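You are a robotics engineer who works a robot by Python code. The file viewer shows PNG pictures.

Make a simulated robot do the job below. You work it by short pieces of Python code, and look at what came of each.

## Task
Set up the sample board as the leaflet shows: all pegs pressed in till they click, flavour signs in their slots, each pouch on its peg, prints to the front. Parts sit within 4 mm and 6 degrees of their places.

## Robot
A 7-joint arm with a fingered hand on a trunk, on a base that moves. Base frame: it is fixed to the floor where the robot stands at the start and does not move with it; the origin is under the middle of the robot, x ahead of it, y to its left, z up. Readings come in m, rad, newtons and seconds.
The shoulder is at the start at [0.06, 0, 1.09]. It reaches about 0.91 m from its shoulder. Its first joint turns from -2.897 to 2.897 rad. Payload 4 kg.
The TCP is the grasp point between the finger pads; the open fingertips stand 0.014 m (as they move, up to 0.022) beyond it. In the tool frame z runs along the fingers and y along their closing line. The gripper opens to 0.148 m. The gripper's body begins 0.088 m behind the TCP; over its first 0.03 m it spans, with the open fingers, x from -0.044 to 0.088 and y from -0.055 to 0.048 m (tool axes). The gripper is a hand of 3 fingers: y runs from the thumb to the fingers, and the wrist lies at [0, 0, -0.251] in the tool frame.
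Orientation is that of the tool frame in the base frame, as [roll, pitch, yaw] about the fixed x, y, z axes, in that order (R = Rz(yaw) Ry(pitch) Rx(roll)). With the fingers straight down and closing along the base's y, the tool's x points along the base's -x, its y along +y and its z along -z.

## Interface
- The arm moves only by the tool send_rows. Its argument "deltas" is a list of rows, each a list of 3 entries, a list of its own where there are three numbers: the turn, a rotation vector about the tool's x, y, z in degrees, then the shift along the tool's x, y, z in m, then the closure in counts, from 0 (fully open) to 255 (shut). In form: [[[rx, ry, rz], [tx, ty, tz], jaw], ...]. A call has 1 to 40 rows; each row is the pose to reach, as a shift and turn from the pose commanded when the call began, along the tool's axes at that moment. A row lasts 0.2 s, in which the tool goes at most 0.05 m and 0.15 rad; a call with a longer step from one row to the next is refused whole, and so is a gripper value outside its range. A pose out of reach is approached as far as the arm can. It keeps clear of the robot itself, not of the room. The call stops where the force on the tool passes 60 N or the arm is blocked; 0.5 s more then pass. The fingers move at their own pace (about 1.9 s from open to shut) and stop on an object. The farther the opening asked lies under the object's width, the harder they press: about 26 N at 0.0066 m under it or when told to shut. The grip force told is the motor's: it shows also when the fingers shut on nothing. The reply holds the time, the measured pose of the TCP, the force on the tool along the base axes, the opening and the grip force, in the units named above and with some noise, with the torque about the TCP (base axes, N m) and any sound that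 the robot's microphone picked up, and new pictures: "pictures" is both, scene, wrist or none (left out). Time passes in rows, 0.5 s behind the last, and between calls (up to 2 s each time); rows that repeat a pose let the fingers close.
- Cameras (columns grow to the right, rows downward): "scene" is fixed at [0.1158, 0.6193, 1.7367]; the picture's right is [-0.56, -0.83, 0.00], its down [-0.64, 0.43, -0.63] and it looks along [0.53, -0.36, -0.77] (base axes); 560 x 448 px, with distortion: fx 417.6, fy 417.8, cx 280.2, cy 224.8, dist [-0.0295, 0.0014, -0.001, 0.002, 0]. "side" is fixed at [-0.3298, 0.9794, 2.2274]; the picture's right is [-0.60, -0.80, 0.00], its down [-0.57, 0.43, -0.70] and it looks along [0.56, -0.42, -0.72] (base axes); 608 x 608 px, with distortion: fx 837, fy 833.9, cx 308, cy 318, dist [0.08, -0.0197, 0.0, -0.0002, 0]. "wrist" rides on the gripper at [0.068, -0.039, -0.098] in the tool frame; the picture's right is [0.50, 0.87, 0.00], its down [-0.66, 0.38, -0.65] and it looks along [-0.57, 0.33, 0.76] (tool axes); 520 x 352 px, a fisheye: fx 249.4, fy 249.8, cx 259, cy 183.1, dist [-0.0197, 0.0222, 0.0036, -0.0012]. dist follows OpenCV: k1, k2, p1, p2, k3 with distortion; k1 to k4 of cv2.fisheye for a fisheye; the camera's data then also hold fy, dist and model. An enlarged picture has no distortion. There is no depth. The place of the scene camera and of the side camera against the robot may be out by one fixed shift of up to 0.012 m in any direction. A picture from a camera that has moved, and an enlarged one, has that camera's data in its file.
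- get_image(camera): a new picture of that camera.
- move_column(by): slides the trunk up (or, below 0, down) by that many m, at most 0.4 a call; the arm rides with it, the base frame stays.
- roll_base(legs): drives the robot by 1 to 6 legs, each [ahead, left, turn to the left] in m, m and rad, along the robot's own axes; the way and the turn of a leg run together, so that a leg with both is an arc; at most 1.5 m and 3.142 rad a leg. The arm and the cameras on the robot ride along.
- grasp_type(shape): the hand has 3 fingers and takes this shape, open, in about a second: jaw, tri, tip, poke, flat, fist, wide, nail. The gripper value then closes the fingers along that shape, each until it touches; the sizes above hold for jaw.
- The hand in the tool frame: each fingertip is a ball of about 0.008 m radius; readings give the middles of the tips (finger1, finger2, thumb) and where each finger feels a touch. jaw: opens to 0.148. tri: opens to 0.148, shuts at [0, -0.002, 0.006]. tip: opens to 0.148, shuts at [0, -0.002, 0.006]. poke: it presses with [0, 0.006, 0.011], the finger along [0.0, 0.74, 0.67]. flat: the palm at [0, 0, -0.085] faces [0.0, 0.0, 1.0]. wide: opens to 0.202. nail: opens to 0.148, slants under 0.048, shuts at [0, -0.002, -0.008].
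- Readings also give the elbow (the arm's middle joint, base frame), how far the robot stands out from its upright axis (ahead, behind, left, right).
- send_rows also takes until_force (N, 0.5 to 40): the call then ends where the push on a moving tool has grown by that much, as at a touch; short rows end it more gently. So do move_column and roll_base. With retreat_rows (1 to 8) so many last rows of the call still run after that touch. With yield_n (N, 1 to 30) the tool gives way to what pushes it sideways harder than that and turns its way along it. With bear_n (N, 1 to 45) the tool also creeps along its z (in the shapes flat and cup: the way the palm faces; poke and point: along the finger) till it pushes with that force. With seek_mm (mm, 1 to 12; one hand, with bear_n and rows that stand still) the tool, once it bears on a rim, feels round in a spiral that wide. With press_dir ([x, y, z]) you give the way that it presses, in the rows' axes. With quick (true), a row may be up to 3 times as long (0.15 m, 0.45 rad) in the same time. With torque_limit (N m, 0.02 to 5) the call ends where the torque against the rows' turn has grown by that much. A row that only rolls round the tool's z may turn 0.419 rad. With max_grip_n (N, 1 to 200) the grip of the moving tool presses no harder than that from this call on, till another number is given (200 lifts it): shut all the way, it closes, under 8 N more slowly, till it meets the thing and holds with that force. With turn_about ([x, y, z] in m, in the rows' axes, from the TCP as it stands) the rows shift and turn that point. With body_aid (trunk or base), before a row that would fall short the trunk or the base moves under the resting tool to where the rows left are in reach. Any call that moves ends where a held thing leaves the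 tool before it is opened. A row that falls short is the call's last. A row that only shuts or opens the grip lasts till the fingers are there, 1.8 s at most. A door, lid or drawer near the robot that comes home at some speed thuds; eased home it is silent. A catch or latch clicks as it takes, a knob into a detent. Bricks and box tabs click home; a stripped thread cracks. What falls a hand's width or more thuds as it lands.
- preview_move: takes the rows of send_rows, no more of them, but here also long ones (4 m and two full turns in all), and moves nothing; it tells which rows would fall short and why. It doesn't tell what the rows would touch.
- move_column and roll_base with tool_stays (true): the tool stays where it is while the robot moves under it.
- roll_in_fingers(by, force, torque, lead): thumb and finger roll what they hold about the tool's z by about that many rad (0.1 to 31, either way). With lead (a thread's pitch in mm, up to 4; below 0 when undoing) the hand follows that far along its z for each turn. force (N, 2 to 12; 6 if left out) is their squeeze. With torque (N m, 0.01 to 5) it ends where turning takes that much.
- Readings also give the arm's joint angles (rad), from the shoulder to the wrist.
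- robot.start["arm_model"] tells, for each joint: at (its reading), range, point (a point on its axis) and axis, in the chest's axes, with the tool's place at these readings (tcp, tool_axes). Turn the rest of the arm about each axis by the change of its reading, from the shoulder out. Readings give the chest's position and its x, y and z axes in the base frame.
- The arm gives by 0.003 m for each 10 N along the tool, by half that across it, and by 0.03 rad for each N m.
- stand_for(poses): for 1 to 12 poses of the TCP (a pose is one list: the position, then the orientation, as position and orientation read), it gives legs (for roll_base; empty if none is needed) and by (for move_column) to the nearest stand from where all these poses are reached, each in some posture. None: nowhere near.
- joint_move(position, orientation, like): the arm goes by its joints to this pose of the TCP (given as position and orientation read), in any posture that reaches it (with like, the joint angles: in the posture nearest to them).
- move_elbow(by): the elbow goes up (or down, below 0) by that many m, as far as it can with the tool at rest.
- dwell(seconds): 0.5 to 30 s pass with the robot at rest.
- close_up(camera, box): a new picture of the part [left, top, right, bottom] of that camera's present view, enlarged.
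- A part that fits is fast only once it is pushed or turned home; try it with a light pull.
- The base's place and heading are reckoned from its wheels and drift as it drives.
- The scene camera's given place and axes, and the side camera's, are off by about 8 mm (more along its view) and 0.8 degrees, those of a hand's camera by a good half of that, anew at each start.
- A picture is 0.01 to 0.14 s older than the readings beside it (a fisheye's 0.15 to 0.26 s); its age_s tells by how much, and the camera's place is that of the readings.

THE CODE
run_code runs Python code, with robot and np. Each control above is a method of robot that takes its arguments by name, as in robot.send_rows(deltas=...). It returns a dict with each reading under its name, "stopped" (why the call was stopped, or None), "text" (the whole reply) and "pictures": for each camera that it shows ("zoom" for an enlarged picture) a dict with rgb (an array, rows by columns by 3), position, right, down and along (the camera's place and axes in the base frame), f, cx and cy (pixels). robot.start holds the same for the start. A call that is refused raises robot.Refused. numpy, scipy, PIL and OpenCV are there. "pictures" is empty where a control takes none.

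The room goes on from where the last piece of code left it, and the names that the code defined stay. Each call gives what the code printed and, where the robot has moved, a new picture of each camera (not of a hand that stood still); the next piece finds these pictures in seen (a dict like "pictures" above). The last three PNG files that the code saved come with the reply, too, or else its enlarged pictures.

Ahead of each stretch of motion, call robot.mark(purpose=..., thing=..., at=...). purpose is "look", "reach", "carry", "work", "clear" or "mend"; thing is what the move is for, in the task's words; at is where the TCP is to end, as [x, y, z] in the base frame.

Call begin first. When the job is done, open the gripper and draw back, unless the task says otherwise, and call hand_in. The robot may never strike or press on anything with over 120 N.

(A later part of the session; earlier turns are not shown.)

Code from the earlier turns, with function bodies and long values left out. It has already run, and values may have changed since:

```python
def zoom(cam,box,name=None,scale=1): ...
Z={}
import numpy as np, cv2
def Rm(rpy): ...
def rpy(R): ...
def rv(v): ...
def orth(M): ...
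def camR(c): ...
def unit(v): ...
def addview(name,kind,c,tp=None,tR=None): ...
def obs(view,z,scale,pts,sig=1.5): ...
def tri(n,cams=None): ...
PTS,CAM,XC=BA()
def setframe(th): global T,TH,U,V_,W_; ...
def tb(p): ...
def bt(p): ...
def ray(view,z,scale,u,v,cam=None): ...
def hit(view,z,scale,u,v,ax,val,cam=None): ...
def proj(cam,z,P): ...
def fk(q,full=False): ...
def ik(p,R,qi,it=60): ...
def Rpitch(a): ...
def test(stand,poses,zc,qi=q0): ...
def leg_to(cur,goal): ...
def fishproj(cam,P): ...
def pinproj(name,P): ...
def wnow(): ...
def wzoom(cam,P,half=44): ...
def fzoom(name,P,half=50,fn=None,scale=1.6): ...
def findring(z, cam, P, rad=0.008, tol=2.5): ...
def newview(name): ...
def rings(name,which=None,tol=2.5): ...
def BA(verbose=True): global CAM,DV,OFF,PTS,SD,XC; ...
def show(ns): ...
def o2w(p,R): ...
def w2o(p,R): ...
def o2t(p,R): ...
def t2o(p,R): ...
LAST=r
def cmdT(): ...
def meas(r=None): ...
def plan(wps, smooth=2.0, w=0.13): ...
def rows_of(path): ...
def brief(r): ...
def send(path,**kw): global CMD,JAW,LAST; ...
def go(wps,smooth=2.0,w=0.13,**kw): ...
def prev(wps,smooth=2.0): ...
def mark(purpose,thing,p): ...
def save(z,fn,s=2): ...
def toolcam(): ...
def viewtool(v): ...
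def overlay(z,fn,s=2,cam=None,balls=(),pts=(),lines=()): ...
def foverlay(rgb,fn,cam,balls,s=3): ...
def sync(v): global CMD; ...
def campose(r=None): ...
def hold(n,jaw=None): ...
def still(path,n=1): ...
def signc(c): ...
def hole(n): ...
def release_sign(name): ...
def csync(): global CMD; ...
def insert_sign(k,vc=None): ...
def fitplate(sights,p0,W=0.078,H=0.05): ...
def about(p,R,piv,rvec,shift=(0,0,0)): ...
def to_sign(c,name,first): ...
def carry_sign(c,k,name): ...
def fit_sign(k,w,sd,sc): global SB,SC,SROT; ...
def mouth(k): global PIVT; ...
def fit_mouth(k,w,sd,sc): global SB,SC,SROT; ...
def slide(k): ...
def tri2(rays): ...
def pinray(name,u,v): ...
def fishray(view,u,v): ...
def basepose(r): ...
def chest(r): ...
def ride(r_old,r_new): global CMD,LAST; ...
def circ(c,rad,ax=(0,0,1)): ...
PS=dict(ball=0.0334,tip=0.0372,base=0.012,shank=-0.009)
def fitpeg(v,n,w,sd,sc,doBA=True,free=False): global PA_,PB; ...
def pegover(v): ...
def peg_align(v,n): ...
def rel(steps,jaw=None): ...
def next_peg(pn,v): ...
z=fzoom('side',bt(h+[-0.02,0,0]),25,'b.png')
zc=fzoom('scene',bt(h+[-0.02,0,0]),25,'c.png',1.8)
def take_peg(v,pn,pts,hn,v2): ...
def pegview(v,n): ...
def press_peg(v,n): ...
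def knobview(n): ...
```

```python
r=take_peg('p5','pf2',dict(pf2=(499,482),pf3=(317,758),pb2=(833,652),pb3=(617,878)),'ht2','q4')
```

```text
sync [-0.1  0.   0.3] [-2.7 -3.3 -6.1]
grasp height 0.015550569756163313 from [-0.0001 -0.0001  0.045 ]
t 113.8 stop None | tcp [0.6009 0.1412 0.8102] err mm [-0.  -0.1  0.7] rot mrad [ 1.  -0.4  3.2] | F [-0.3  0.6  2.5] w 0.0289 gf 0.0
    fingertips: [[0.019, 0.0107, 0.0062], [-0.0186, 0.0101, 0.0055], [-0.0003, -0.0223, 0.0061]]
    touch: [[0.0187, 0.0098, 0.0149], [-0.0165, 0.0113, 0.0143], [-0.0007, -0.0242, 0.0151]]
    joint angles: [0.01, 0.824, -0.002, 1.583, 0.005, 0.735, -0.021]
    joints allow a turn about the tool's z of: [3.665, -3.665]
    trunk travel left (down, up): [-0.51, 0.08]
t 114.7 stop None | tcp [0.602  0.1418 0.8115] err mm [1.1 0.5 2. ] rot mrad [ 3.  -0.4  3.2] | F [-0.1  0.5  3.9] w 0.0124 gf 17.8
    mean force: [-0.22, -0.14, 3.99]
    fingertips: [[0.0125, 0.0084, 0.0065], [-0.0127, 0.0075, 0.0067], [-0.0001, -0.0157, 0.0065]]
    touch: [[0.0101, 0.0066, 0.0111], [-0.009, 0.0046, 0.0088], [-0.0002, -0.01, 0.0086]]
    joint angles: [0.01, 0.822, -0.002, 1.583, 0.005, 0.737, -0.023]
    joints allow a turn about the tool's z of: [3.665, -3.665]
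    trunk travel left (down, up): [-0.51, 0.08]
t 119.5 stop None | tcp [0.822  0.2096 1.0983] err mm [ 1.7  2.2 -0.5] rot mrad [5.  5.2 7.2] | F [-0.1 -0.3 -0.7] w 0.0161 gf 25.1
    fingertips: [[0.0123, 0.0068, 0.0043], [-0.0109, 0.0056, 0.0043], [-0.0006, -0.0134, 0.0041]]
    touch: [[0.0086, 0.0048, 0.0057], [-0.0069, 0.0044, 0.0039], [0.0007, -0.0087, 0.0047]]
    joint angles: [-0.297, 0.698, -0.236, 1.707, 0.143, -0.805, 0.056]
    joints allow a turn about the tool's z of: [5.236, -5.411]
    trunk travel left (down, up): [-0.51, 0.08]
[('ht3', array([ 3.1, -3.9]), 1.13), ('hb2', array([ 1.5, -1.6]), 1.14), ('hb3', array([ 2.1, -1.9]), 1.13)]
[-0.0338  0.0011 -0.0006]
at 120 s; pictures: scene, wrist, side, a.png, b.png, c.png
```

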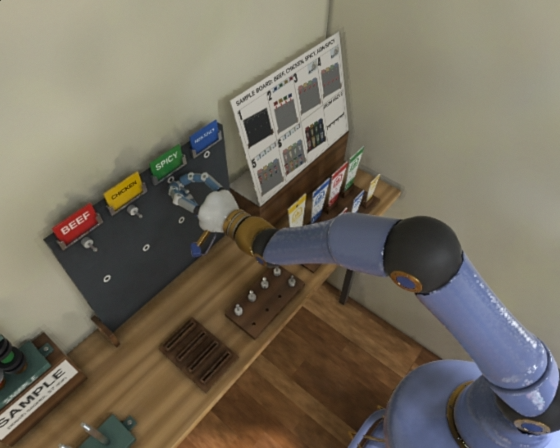

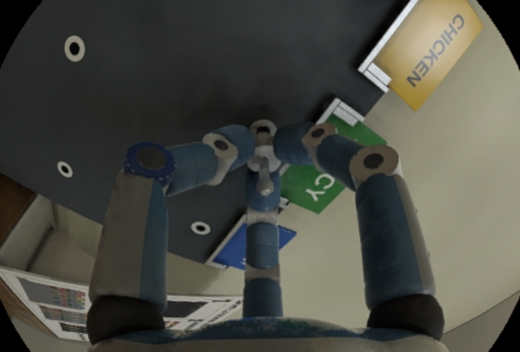

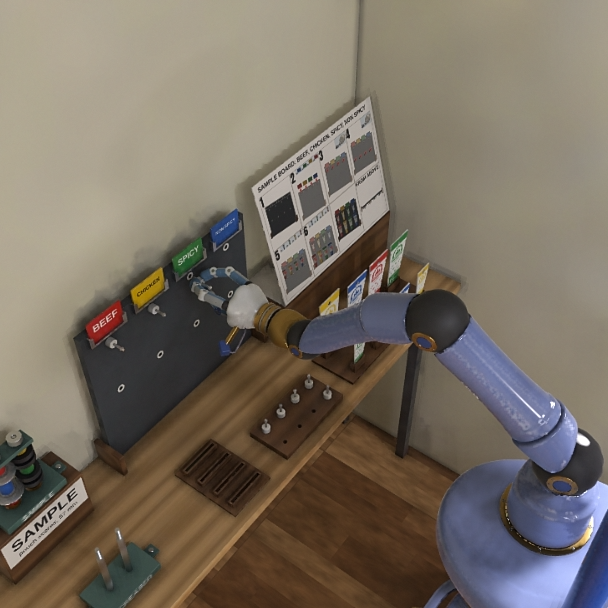

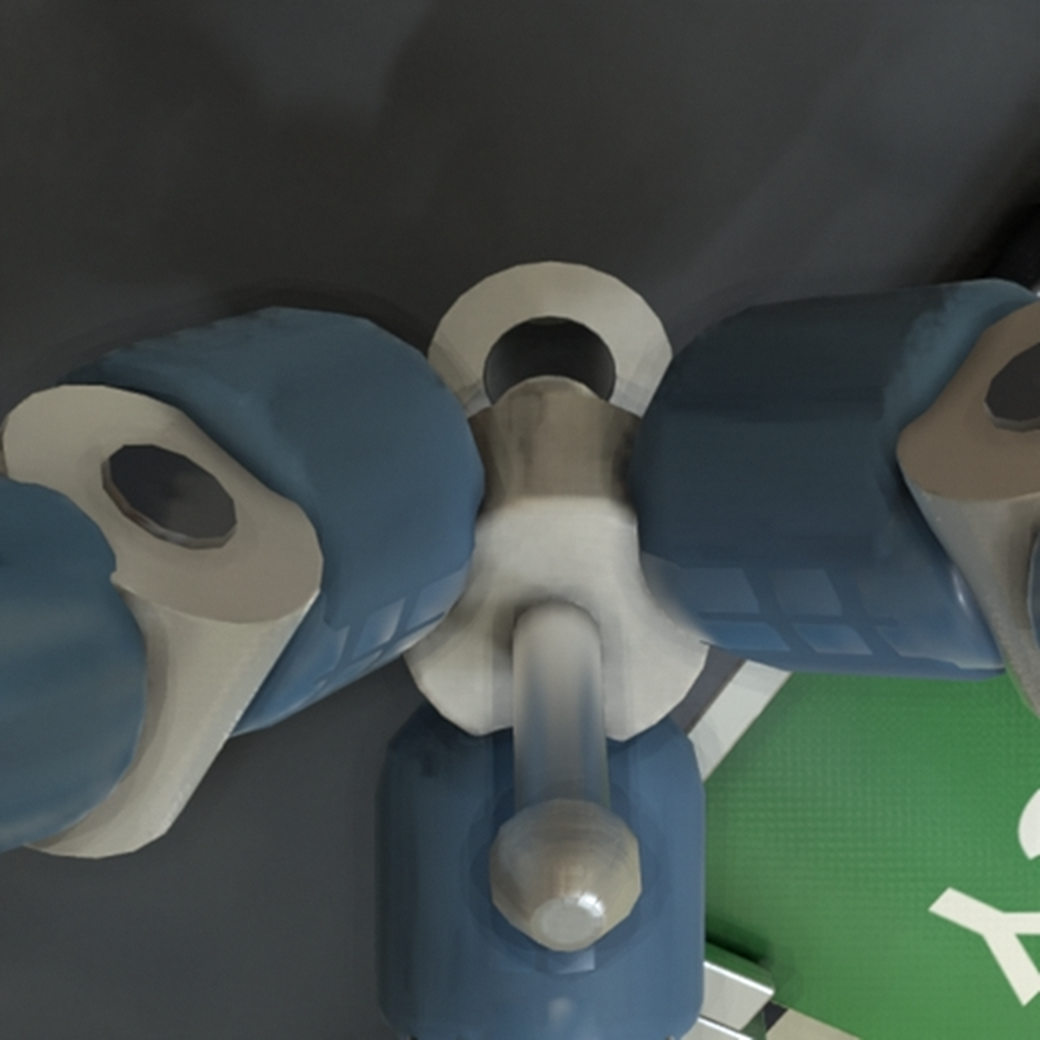

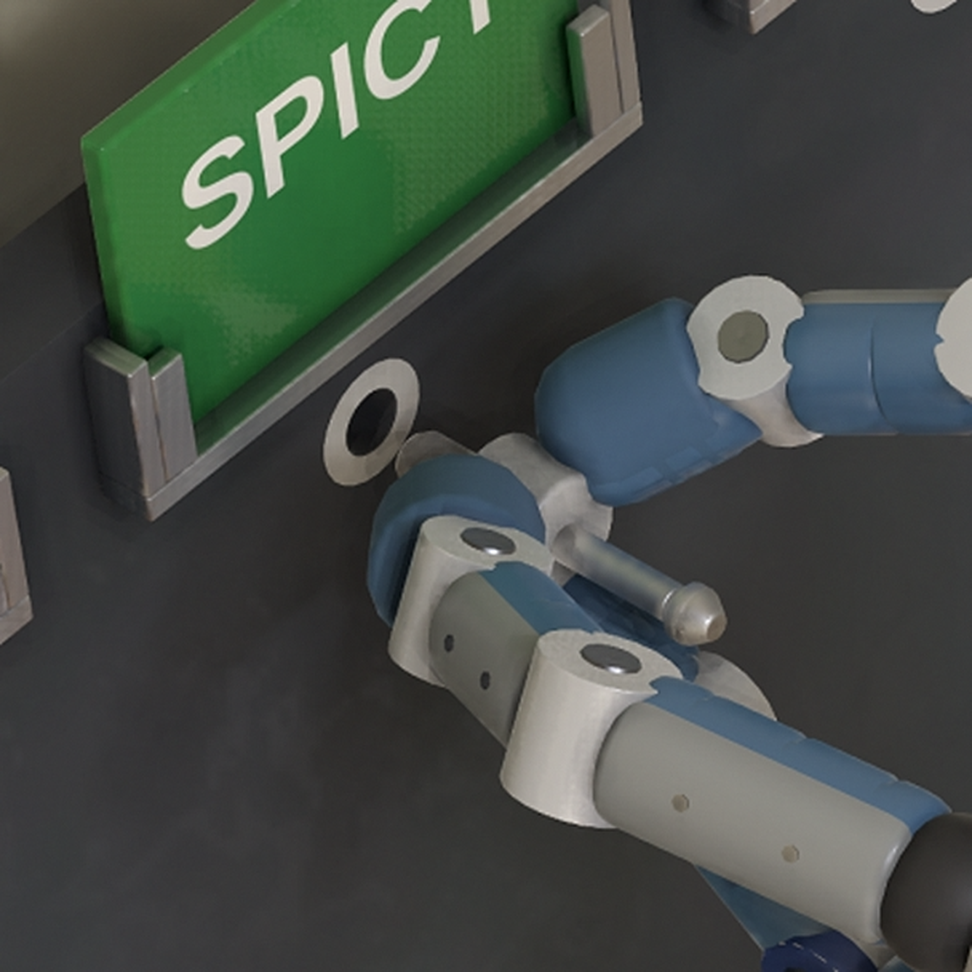

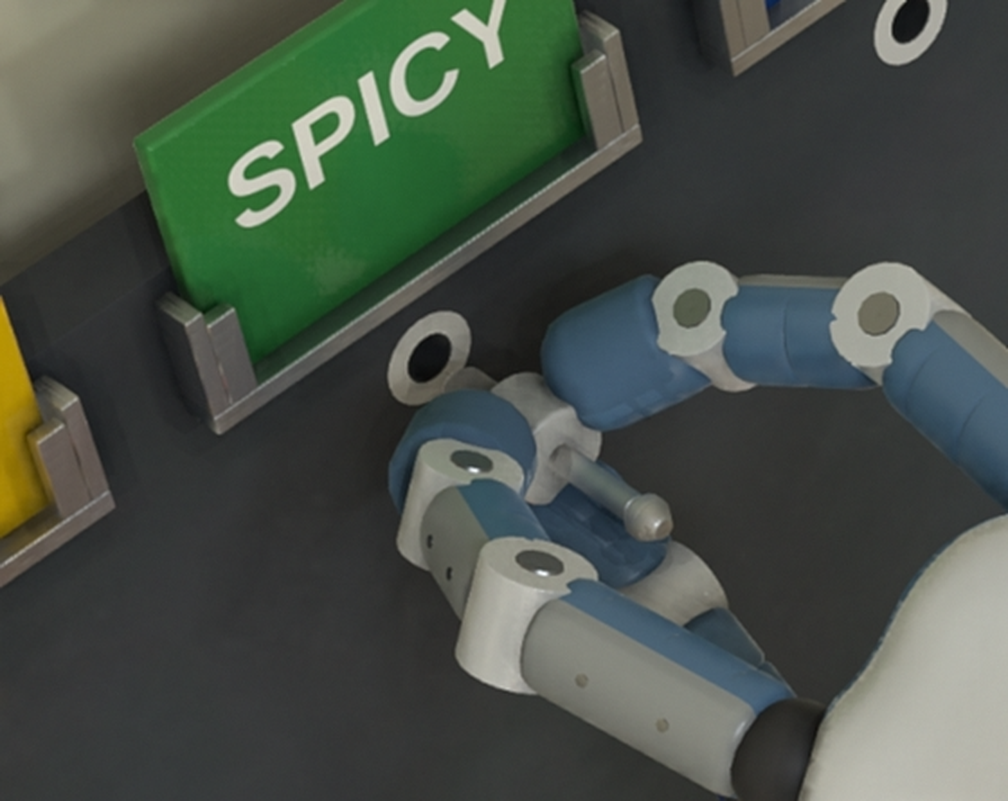

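```python
fitpeg('q4','ht2',dict(hole=(550,375),ball=(566,872),tip=(568,924),base=(556,639)),dict(ball=(695,613),tip=(716,627),shank=(427,462)),dict(ball=(648,517),tip=(663,529),shank=(469,389)))
r=press_peg('q4','ht2')
```

```text
res [0.1  0.1  0.19 0.1  0.19 0.19 0.21 0.07 0.09] 
collar bottom [-20.2315   0.6973  -0.5052] shank tip [-10.2338   0.4858  -0.5259] tilt deg v,w [1.2119 0.1184] | in tool [ 0.2298  0.6033 13.8808] [ 1.7053 -0.2407] | tcp [-34.1133   0.3501  -1.0241]
sync [1.9 0.5 0.1] [4.1 6.2 8.8]
t 121.1 stop None | tcp [0.8341 0.2062 1.0994] err mm [-2.2 -0.5  0. ] rot mrad [-4.9 -5.  -7.8] | F [-4.1 -0.7  1. ] w 0.0159 gf 25.5
    fingertips: [[0.0123, 0.0068, 0.0043], [-0.0113, 0.0067, 0.0037], [-0.0006, -0.0134, 0.0041]]
    touch: [[0.0076, 0.0053, 0.0055], [-0.007, 0.0048, 0.0049], [0.0007, -0.0079, 0.0035]]
    joint angles: [-0.276, 0.726, -0.23, 1.655, 0.108, -0.787, 0.075]
    joints allow a turn about the tool's z of: [5.236, -5.411]
    trunk travel left (down, up): [-0.51, 0.08]
t 122.7 stop None | tcp [0.8426 0.2067 1.1002] err mm [-6.3  0.   0.8] rot mrad [-5.  -3.  -9.8] | F [-12.   -0.7  -1. ] w 0.0166 gf 25.5
    fingertips: [[0.0123, 0.0068, 0.0043], [-0.0113, 0.0067, 0.0037], [-0.0001, -0.0133, 0.0042]]
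    touch: [[0.0078, 0.0047, 0.0045], [-0.0073, 0.0045, 0.0051], [-0.0001, -0.0095, 0.0054]]
    joint angles: [-0.271, 0.75, -0.229, 1.607, 0.11, -0.761, 0.075]
    joints allow a turn about the tool's z of: [5.236, -5.411]
    trunk travel left (down, up): [-0.51, 0.08]
    heard: snap
t 123.5 stop None | tcp [0.8427 0.2075 1.0988] err mm [ 1.6  0.9 -0.6] rot mrad [-5.  -3.  -9.8] | F [ 2.8 -0.4  0.8] w 0.0165 gf 24.9
    fingertips: [[0.0123, 0.0068, 0.0043], [-0.0113, 0.0067, 0.0037], [-0.0001, -0.0133, 0.0042]]
    touch: [[0.0082, 0.0054, 0.0044], [-0.007, 0.0042, 0.0056], [0.0016, -0.0076, 0.0041]]
    joint angles: [-0.271, 0.742, -0.229, 1.62, 0.108, -0.768, 0.075]
    joints allow a turn about the tool's z of: [5.236, -5.411]
    trunk travel left (down, up): [-0.51, 0.08]
tcp [-0.0141 -0.0006 -0.0011]
at 124 s; pictures: scene, wrist, side, b.png
```

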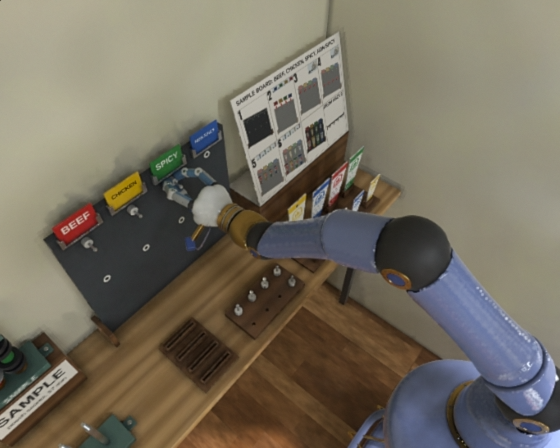

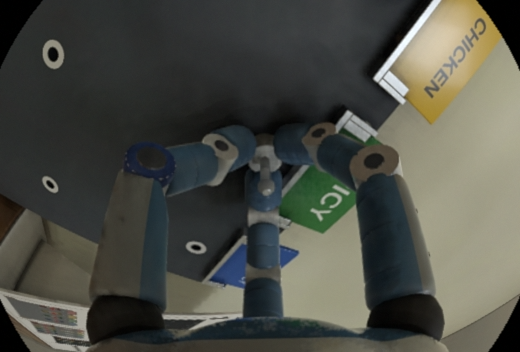

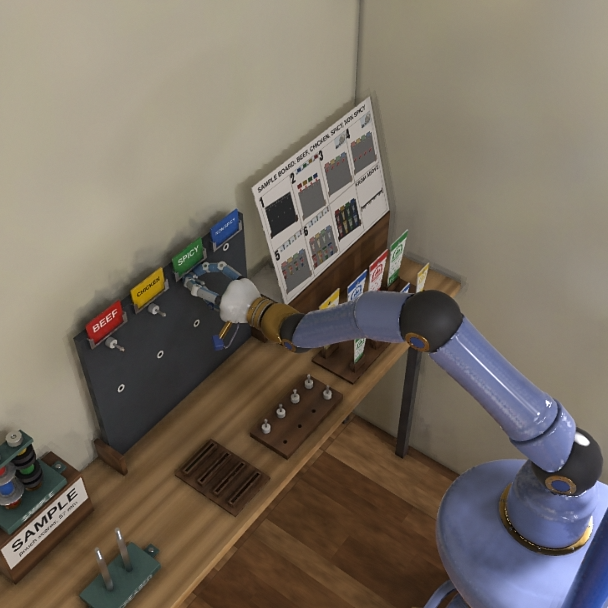

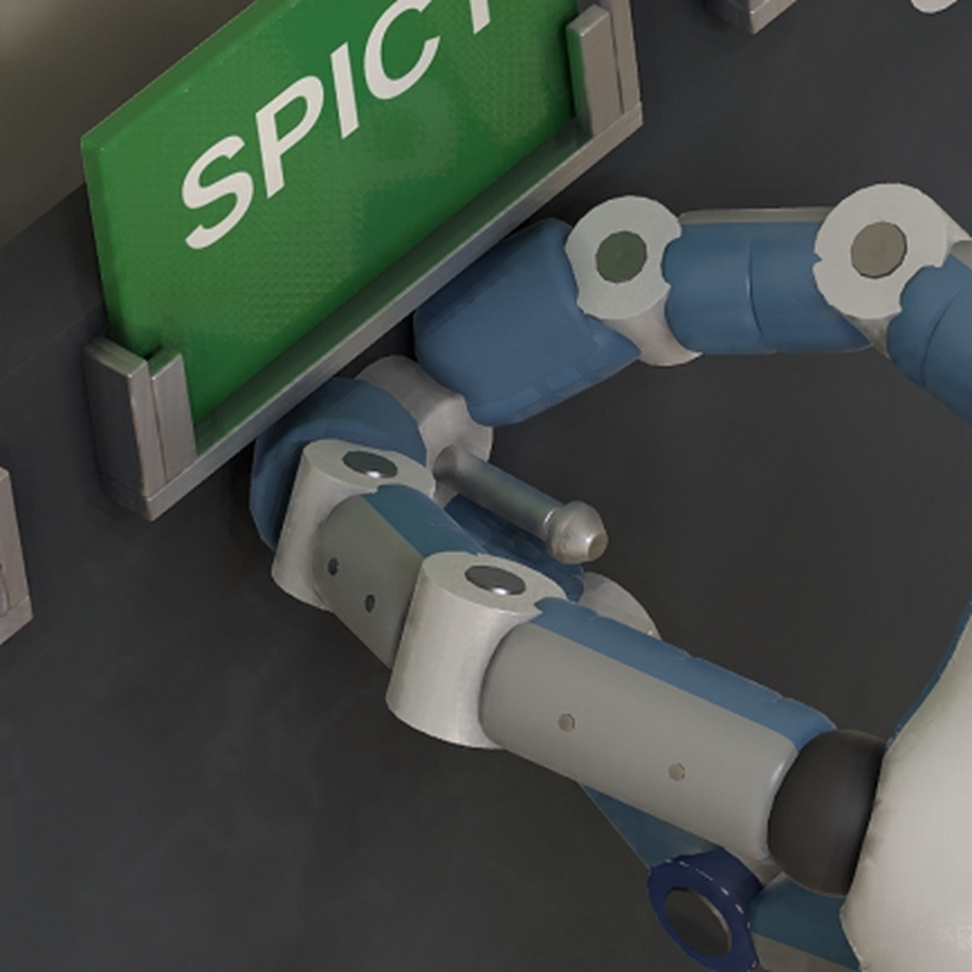

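```python
def take_peg(v,pn,pts,hn,v2):
    obs(v,Z[v],2,pts,2); BA(False); sync(v)
    q=tb(PTS[pn]); zt=tb(PTS['ptFL'])[2]; p1,_=viewtool('p1'); dz=p1[2]-zt+0.0006
    G=np.array([q[0],q[1],zt+dz]); print('grasp height',dz,'from',cmdT()[0]-G)
    mark('reach','peg',G)
    r=send(plan([(G+[0,0,0.028],Rpitch(0),208,0.008),(G+[0,0,0.004],None,None,0.009),(G,None,None,0.003)],1))
    if abs(r['ft_force'][2])>5: print('touching'); return r
    r=send(hold(2,255),max_grip_n=25)
    if not 0.011<r['grip_width']<0.020: print('GRIP?'); return r
    h=hole(hn); H=h+[-0.036,0,-0.001]
    mark('carry','peg',h+[-0.015,0,0])
    wps=[(G+[0,0,0.012],None,None,0.006),(G+[0,0,0.035],None,None,0.015),(G+[0.01,0,0.065],None,None,0.03),(H+[-0.04,0,0],Rpitch(90),None,0.044),(H+[-0.007,0,0],None,None,0.02),(H,None,None,0.006)]
    path=still(plan(wps,2)); t=robot.preview_move(deltas=rows_of(path))['text']
    if 'every row is in reach' not in t: print(t); return r
    r=send(path); pegview(v2,hn); return r
r=next_peg('pf3','p6'); knobview('ht2')
```

```text
t 124.6 stop None | tcp [0.8395 0.2067 1.1004] err mm [-1.6  0.1  1. ] rot mrad [-5.  -3.  -9.8] | F [0.  0.1 0.1] w 0.0211 gf 0.0
    mean force: [1.46, 0.15, 0.72]
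    fingertips: [[0.0147, 0.0089, 0.005], [-0.0138, 0.0076, 0.005], [0.0002, -0.015, 0.0041]]
    touch: [[0.0068, 0.0051, 0.0048], [-0.0071, 0.0043, 0.0049], -]
    joint angles: [-0.271, 0.742, -0.229, 1.623, 0.108, -0.77, 0.075]
    joints allow a turn about the tool's z of: [5.236, -5.411]
    trunk travel left (down, up): [-0.51, 0.08]
t 129.4 stop None | tcp [0.6002 0.0918 0.8536] err mm [-0.7  0.8 -0.9] rot mrad [-5.  -8.6 -7. ] | F [ 0.1  0.3 -0.2] w 0.0263 gf 0.2
    fingertips: [[0.018, 0.0105, 0.0057], [-0.0181, 0.0101, 0.007], [-0.0004, -0.0211, 0.0055]]
    joint angles: [0.258, 0.754, 0.22, 1.583, -0.211, 0.819, 0.052]
    joints allow a turn about the tool's z of: [3.84, -3.665]
    trunk travel left (down, up): [-0.51, 0.08]
at 129 s; pictures: scene, wrist, side, a.png, b.png, c.png
```

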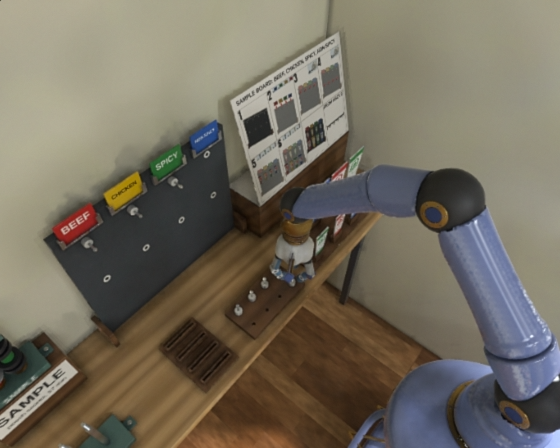

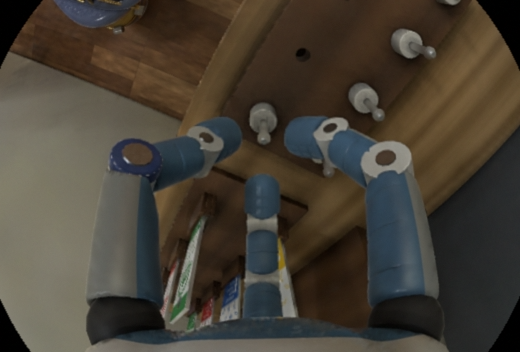

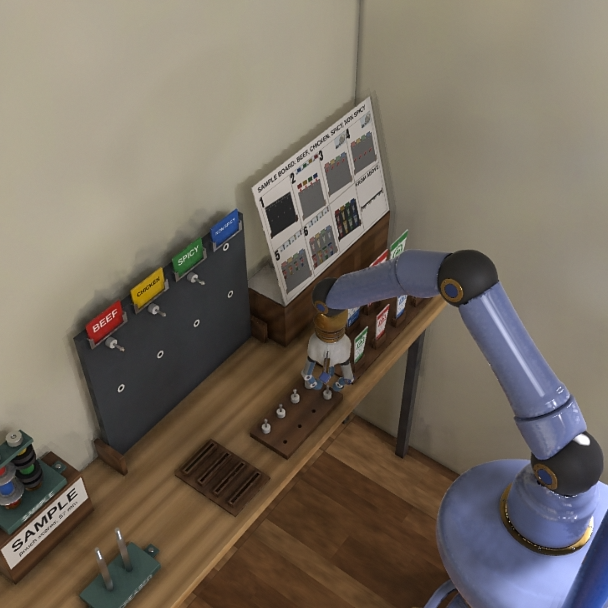

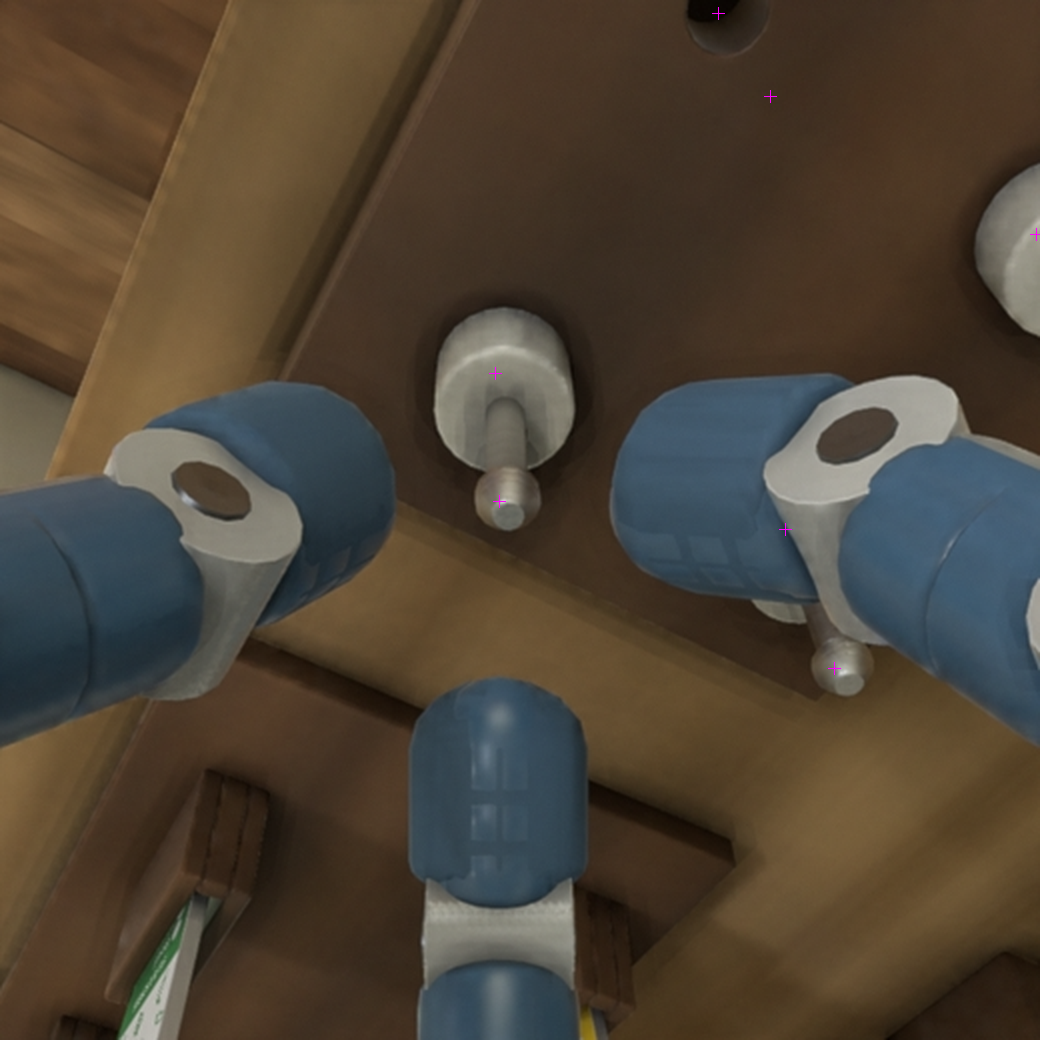

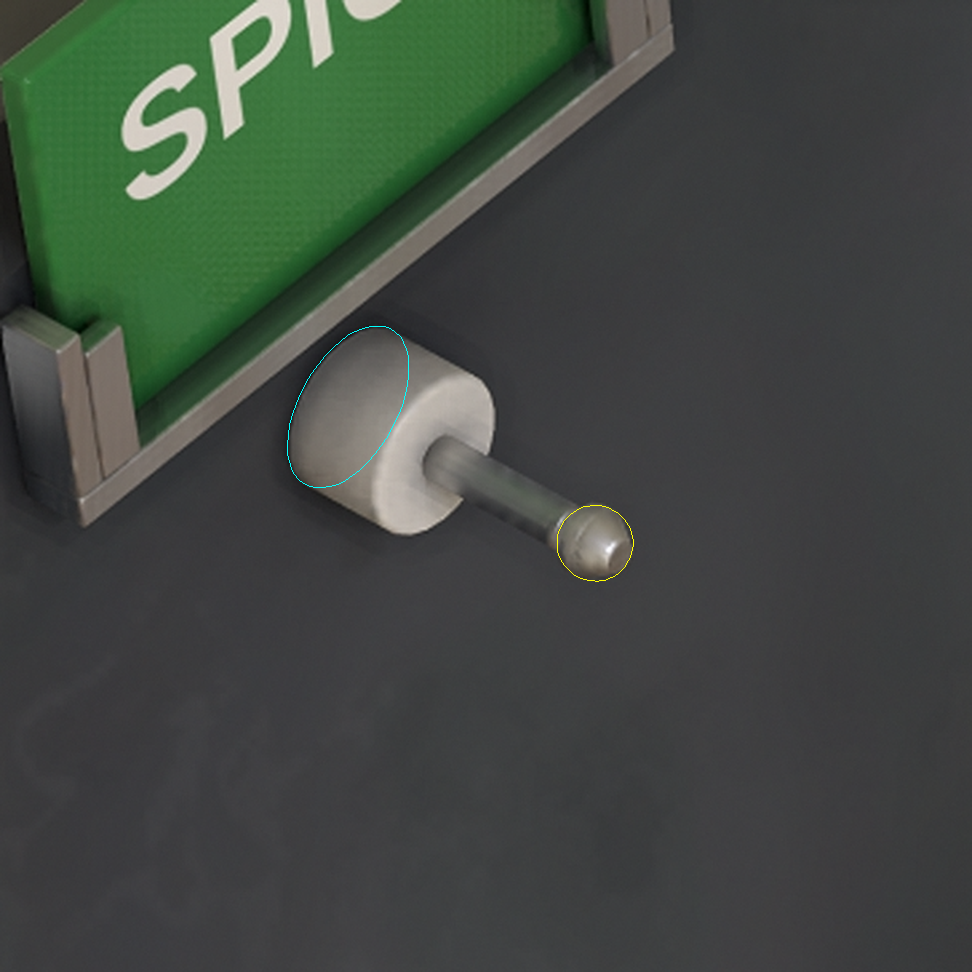

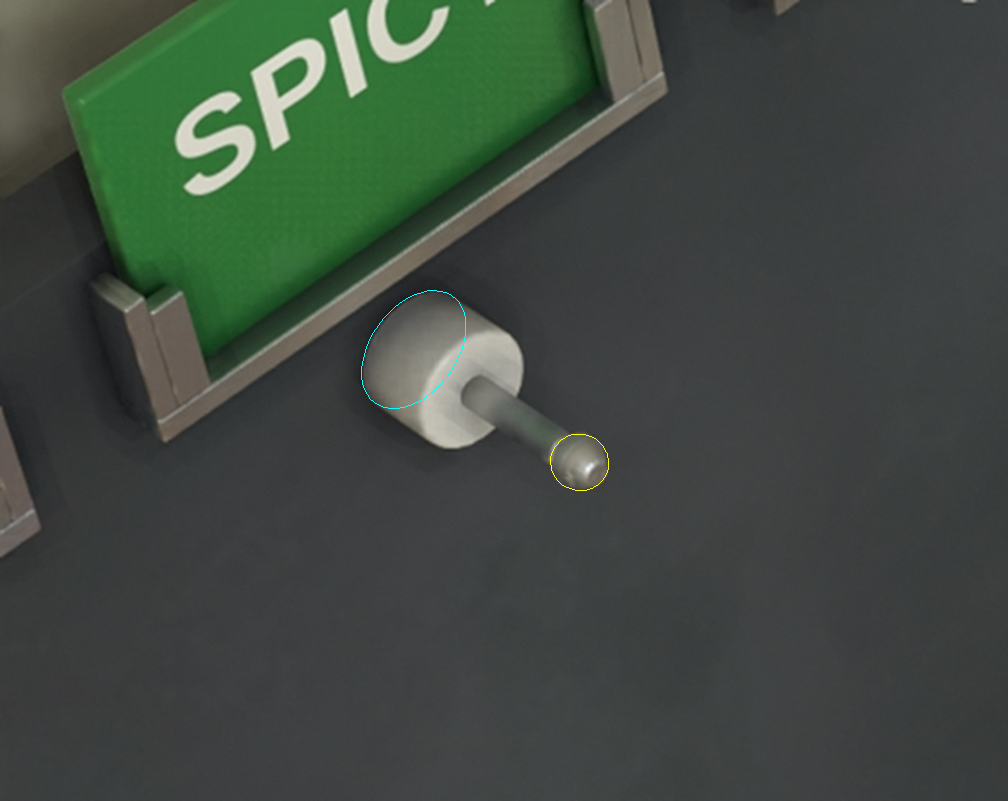

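```python
def boxes():
    B={}
    for c in 'grby':
        for s,th in (('S',.003),('L',.003)):
            if s+c in GONE: continue
            a,b=tb(PTS[s+c+'L']),tb(PTS[s+c+'R']); B[s+c]=(np.array([a[0]-.003,b[1],.79]),np.array([a[0]+.003,a[1],a[2]]))
    B['table']=(np.array([.549,-.41,.74]),np.array([.9,1.2,.795]))
    B['leaflet']=(np.array([.768,-.40,.78]),np.array([.9,.018,1.2]))
    return B
GONE=set()
def armcheck(path,q=None,skip=(),verbose=False):
    q=np.array(LAST['joint angles']) if q is None else q; c0,A0=chest(LAST); B=boxes(); best={}; emax=0
    for pk,Rk,jk in path:
        q,e=ik(A0.T@(pk-c0),A0.T@Rk,q); emax=max(emax,e); tcp,TR,P,_=fk(q,True)
        w=lambda x:o2t(c0+A0@x,np.eye(3))[0]
        seg=[(w(P[3]),w(P[5]),.06),(w(P[5]),w(tcp-TR[:,2]*.13),.05),(w(tcp-TR[:,2]*.13),w(tcp-TR[:,2]*.045),.058),(w(tcp+TR@[.078,-.045,-.105]),w(tcp+TR@[.078,-.045,-.105]),.018)]
        for a,b,rad in seg:
            X=a+np.outer(np.linspace(0,1,12),b-a)
            for n,(lo,hi) in B.items():
                if n in skip: continue
                d=np.linalg.norm(X-np.clip(X,lo,hi),axis=1).min()-rad; best[n]=min(best.get(n,9),d)
        if verbose: print(np.round(q,2),round(e,4),w(P[3]))
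    print('ik err',round(emax,4),'q end',np.round(q,2),'closest',[(n,round(d,3)) for n,d in sorted(best.items(),key=lambda x:x[1])[:4]]); return q
q=tb(PTS['pf3']); G=np.array([q[0],q[1],0.809]); H=hole('ht3')+[-0.036,0,0]
armcheck(plan([(G,None,None,.01),(G+[0.01,0,0.065],None,None,0.03),(H+[-0.04,0,0],Rpitch(90),None,0.044),(H,None,None,0.02)]))
```

```text
ik err 0.0001 q end [ 0.21  0.69  0.15  1.72 -0.13 -0.83 -0.01] closest [('table', np.float64(0.009)), ('leaflet', np.float64(0.023)), ('Sg', np.float64(0.034)), ('Ly', np.float64(0.037))]
at 129 s; pictures: none, as the robot has not moved
```

```python
r=take_peg('p6','pf3',dict(pf3=(508,498),pb3=(842,665),ptBR=(820,702)),'ht3','q5')
```

```text
sync [-1.4  0.2 -1.8] [-1.5 -7.  -6.1]
grasp height 0.016004206605299286 from [-0.0015  0.0001  0.0425]
t 131.3 stop None | tcp [0.6035 0.0909 0.812 ] err mm [ 2.7 -0.1  1.8] rot mrad [-2.   2.6  2. ] | F [-0.4 -0.3  1.3] w 0.0263 gf 0.0
    fingertips: [[0.018, 0.0105, 0.0057], [-0.0181, 0.0101, 0.007], [-0.0004, -0.0211, 0.0055]]
    touch: [[0.017, 0.0098, 0.015], -, -]
    joint angles: [0.246, 0.843, 0.202, 1.564, -0.225, 0.761, 0.051]
    joints allow a turn about the tool's z of: [3.84, -3.665]
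    trunk travel left (down, up): [-0.51, 0.08]
t 132.6 stop None | tcp [0.6033 0.0912 0.8116] err mm [2.5 0.2 1.4] rot mrad [-4.   2.6  2. ] | F [0.1 0.5 0.4] w 0.014 gf 19.2
    mean force: [0.08, 0.56, 1.01]
    fingertips: [[0.0121, 0.0071, 0.0048], [-0.0115, 0.0077, 0.005], [0.0004, -0.0131, 0.0049]]
    touch: [[0.0067, 0.0047, 0.0056], [-0.0068, 0.0047, 0.0053], [-0.0006, -0.0079, 0.0048]]
    joint angles: [0.246, 0.843, 0.202, 1.564, -0.225, 0.761, 0.051]
    joints allow a turn about the tool's z of: [3.84, -3.665]
    trunk travel left (down, up): [-0.51, 0.08]
t 137.5 stop None | tcp [0.8201 0.1009 1.0997] err mm [-0.   2.   0.7] rot mrad [-3.   4.2  3.9] | F [-0.7  0.1 -0.7] w 0.0137 gf 24.8
    fingertips: [[0.0121, 0.0071, 0.0048], [-0.0115, 0.0077, 0.005], [0.0004, -0.0131, 0.0049]]
    touch: [[0.0083, 0.0046, 0.0059], [-0.007, 0.0059, 0.0049], [0.0, -0.0083, 0.0053]]
    joint angles: [0.215, 0.689, 0.161, 1.716, -0.131, -0.819, -0.017]
    joints allow a turn about the tool's z of: [5.411, -5.236]
    trunk travel left (down, up): [-0.51, 0.08]
[('hb3', array([4.7, 0.2]), 1.12)]
[-0.0341  0.0016 -0.0006]
at 138 s; pictures: scene, wrist, side, a.png, b.png, c.png
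```

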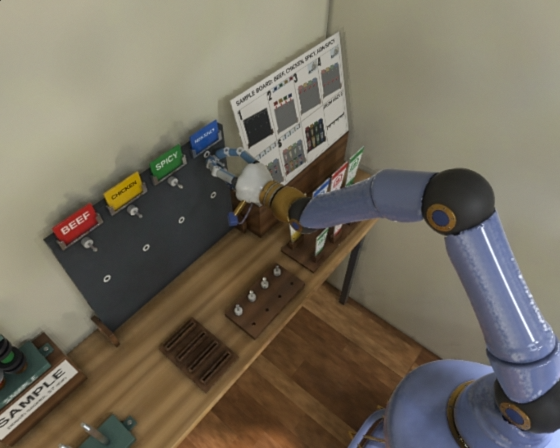

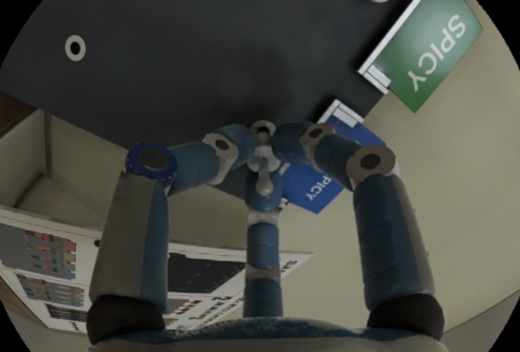

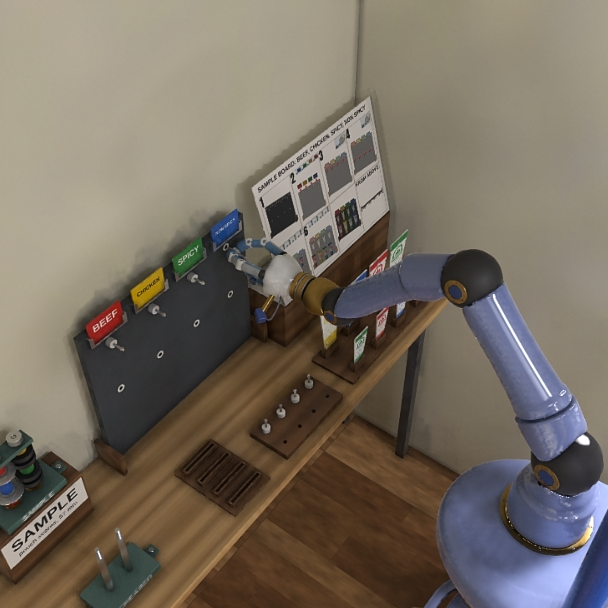

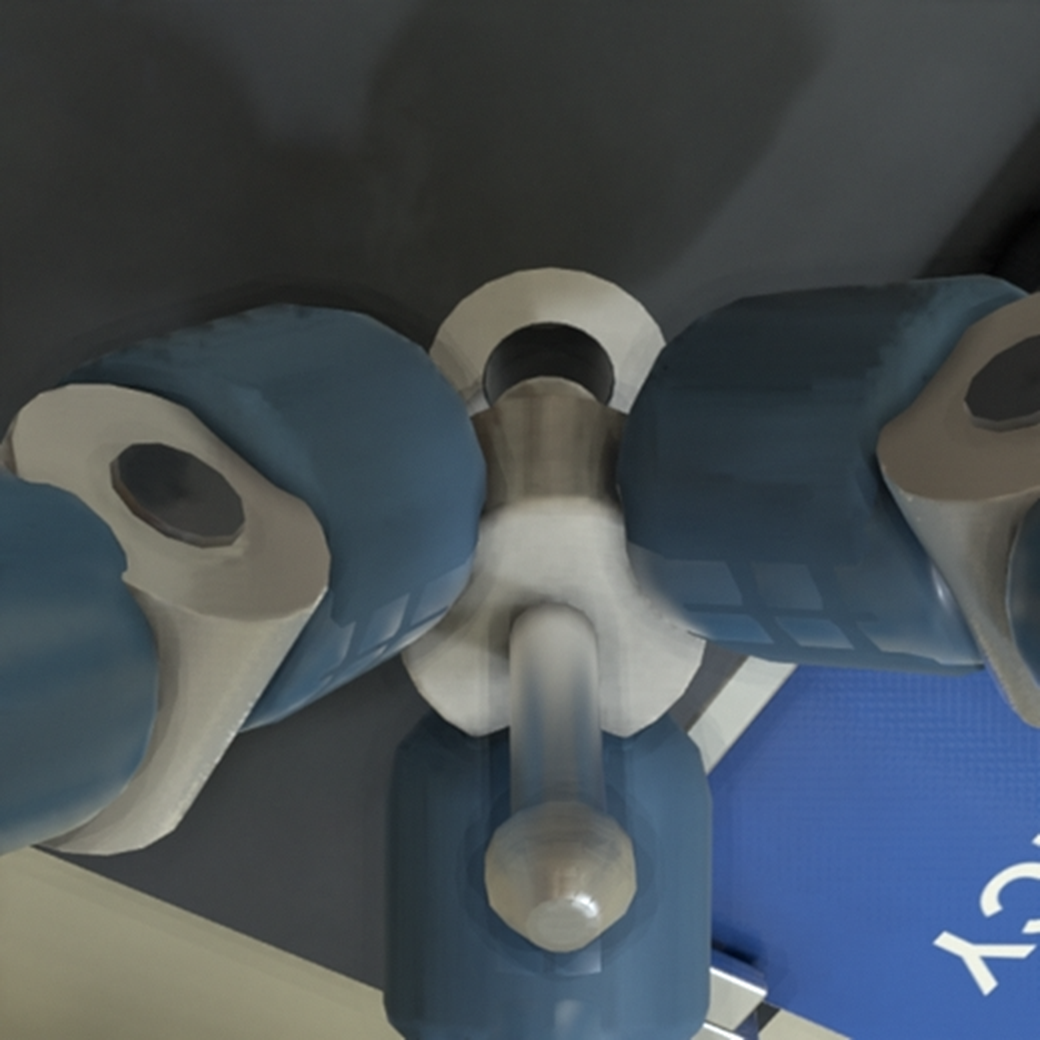

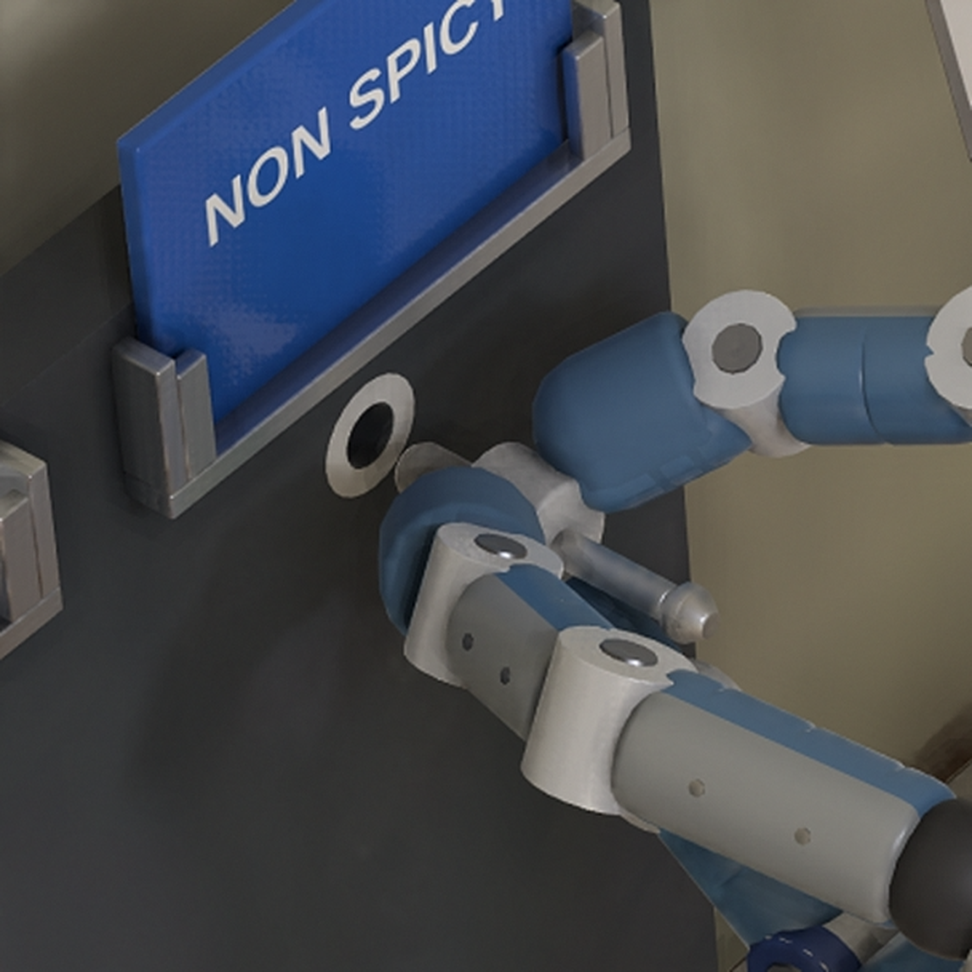

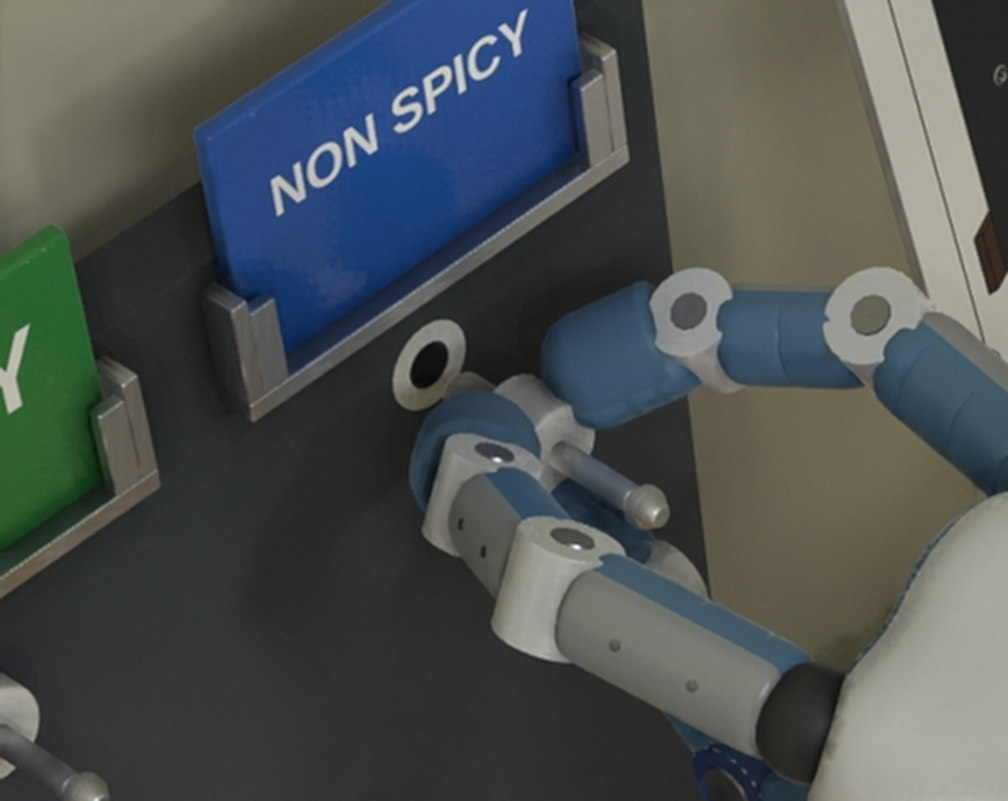

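```python
fitpeg('q5','ht3',dict(hole=(549,381),ball=(561,874),tip=(563,925),base=(553,641)),dict(ball=(689,612),tip=(710,625),shank=(426,471)),dict(ball=(646,507),tip=(661,517),shank=(470,394)))
r=press_peg('q5','ht3')
```

```text
res [0.1  0.08 0.19 0.11 0.13 0.12 0.05 0.08 0.19] 
collar bottom [-19.9122   0.3778  -0.9325] shank tip [-9.9159  0.1165 -1.0023] tilt deg v,w [1.4975 0.4005] | in tool [-0.7991  0.6382 14.7254] [1.8638 0.1963] | tcp [-34.6447   1.0797  -1.5194]
sync [ 1.3  1.2 -0.4] [-4.1  3.7  6.5]
t 138.9 stop None | tcp [0.8333 0.0987 1.099 ] err mm [-2.  -0.6 -0.4] rot mrad [ 4.2  1.6 -7.6] | F [-2.5 -0.2 -1.6] w 0.0138 gf 25.5
    fingertips: [[0.0121, 0.0071, 0.0048], [-0.0106, 0.0069, 0.0046], [0.0004, -0.0131, 0.0049]]
    touch: [[0.0078, 0.004, 0.0053], [-0.0073, 0.0052, 0.0055], [-0.0005, -0.0087, 0.0045]]
    joint angles: [0.23, 0.724, 0.169, 1.651, -0.183, -0.792, 0.017]
    joints allow a turn about the tool's z of: [5.411, -5.236]
    trunk travel left (down, up): [-0.51, 0.08]
t 140.6 stop None | tcp [0.8414 0.1    1.1005] err mm [-6.4  0.7  1.1] rot mrad [ 4.1  3.6 -7.6] | F [-16.1   0.9  -3.2] w 0.0144 gf 24.9
    fingertips: [[0.0121, 0.0071, 0.0048], [-0.0115, 0.0065, 0.004], [0.0004, -0.0131, 0.0049]]
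    touch: [[0.0077, 0.0051, 0.0057], [-0.0066, 0.0052, 0.0036], [0.0002, -0.009, 0.0059]]
    joint angles: [0.225, 0.747, 0.169, 1.607, -0.185, -0.768, 0.019]
    joints allow a turn about the tool's z of: [5.411, -5.236]
    trunk travel left (down, up): [-0.51, 0.08]
    heard: snap
t 141.6 stop None | tcp [0.8416 0.099  1.0996] err mm [ 3.3 -0.2  0.2] rot mrad [ 4.2  1.6 -7.6] | F [ 4.3  0.2 -1.5] w 0.0139 gf 24.9
    fingertips: [[0.0121, 0.0071, 0.0048], [-0.0113, 0.0072, 0.0051], [0.0004, -0.0131, 0.0049]]
    touch: [[0.0077, 0.005, 0.0051], [-0.0071, 0.0051, 0.0052], [0.0005, -0.0088, 0.0054]]
    joint angles: [0.225, 0.737, 0.169, 1.623, -0.182, -0.778, 0.017]
    joints allow a turn about the tool's z of: [5.411, -5.236]
    trunk travel left (down, up): [-0.51, 0.08]
tcp [-0.0145  0.0004 -0.0001]
at 142 s; pictures: scene, wrist, side, b.png
```

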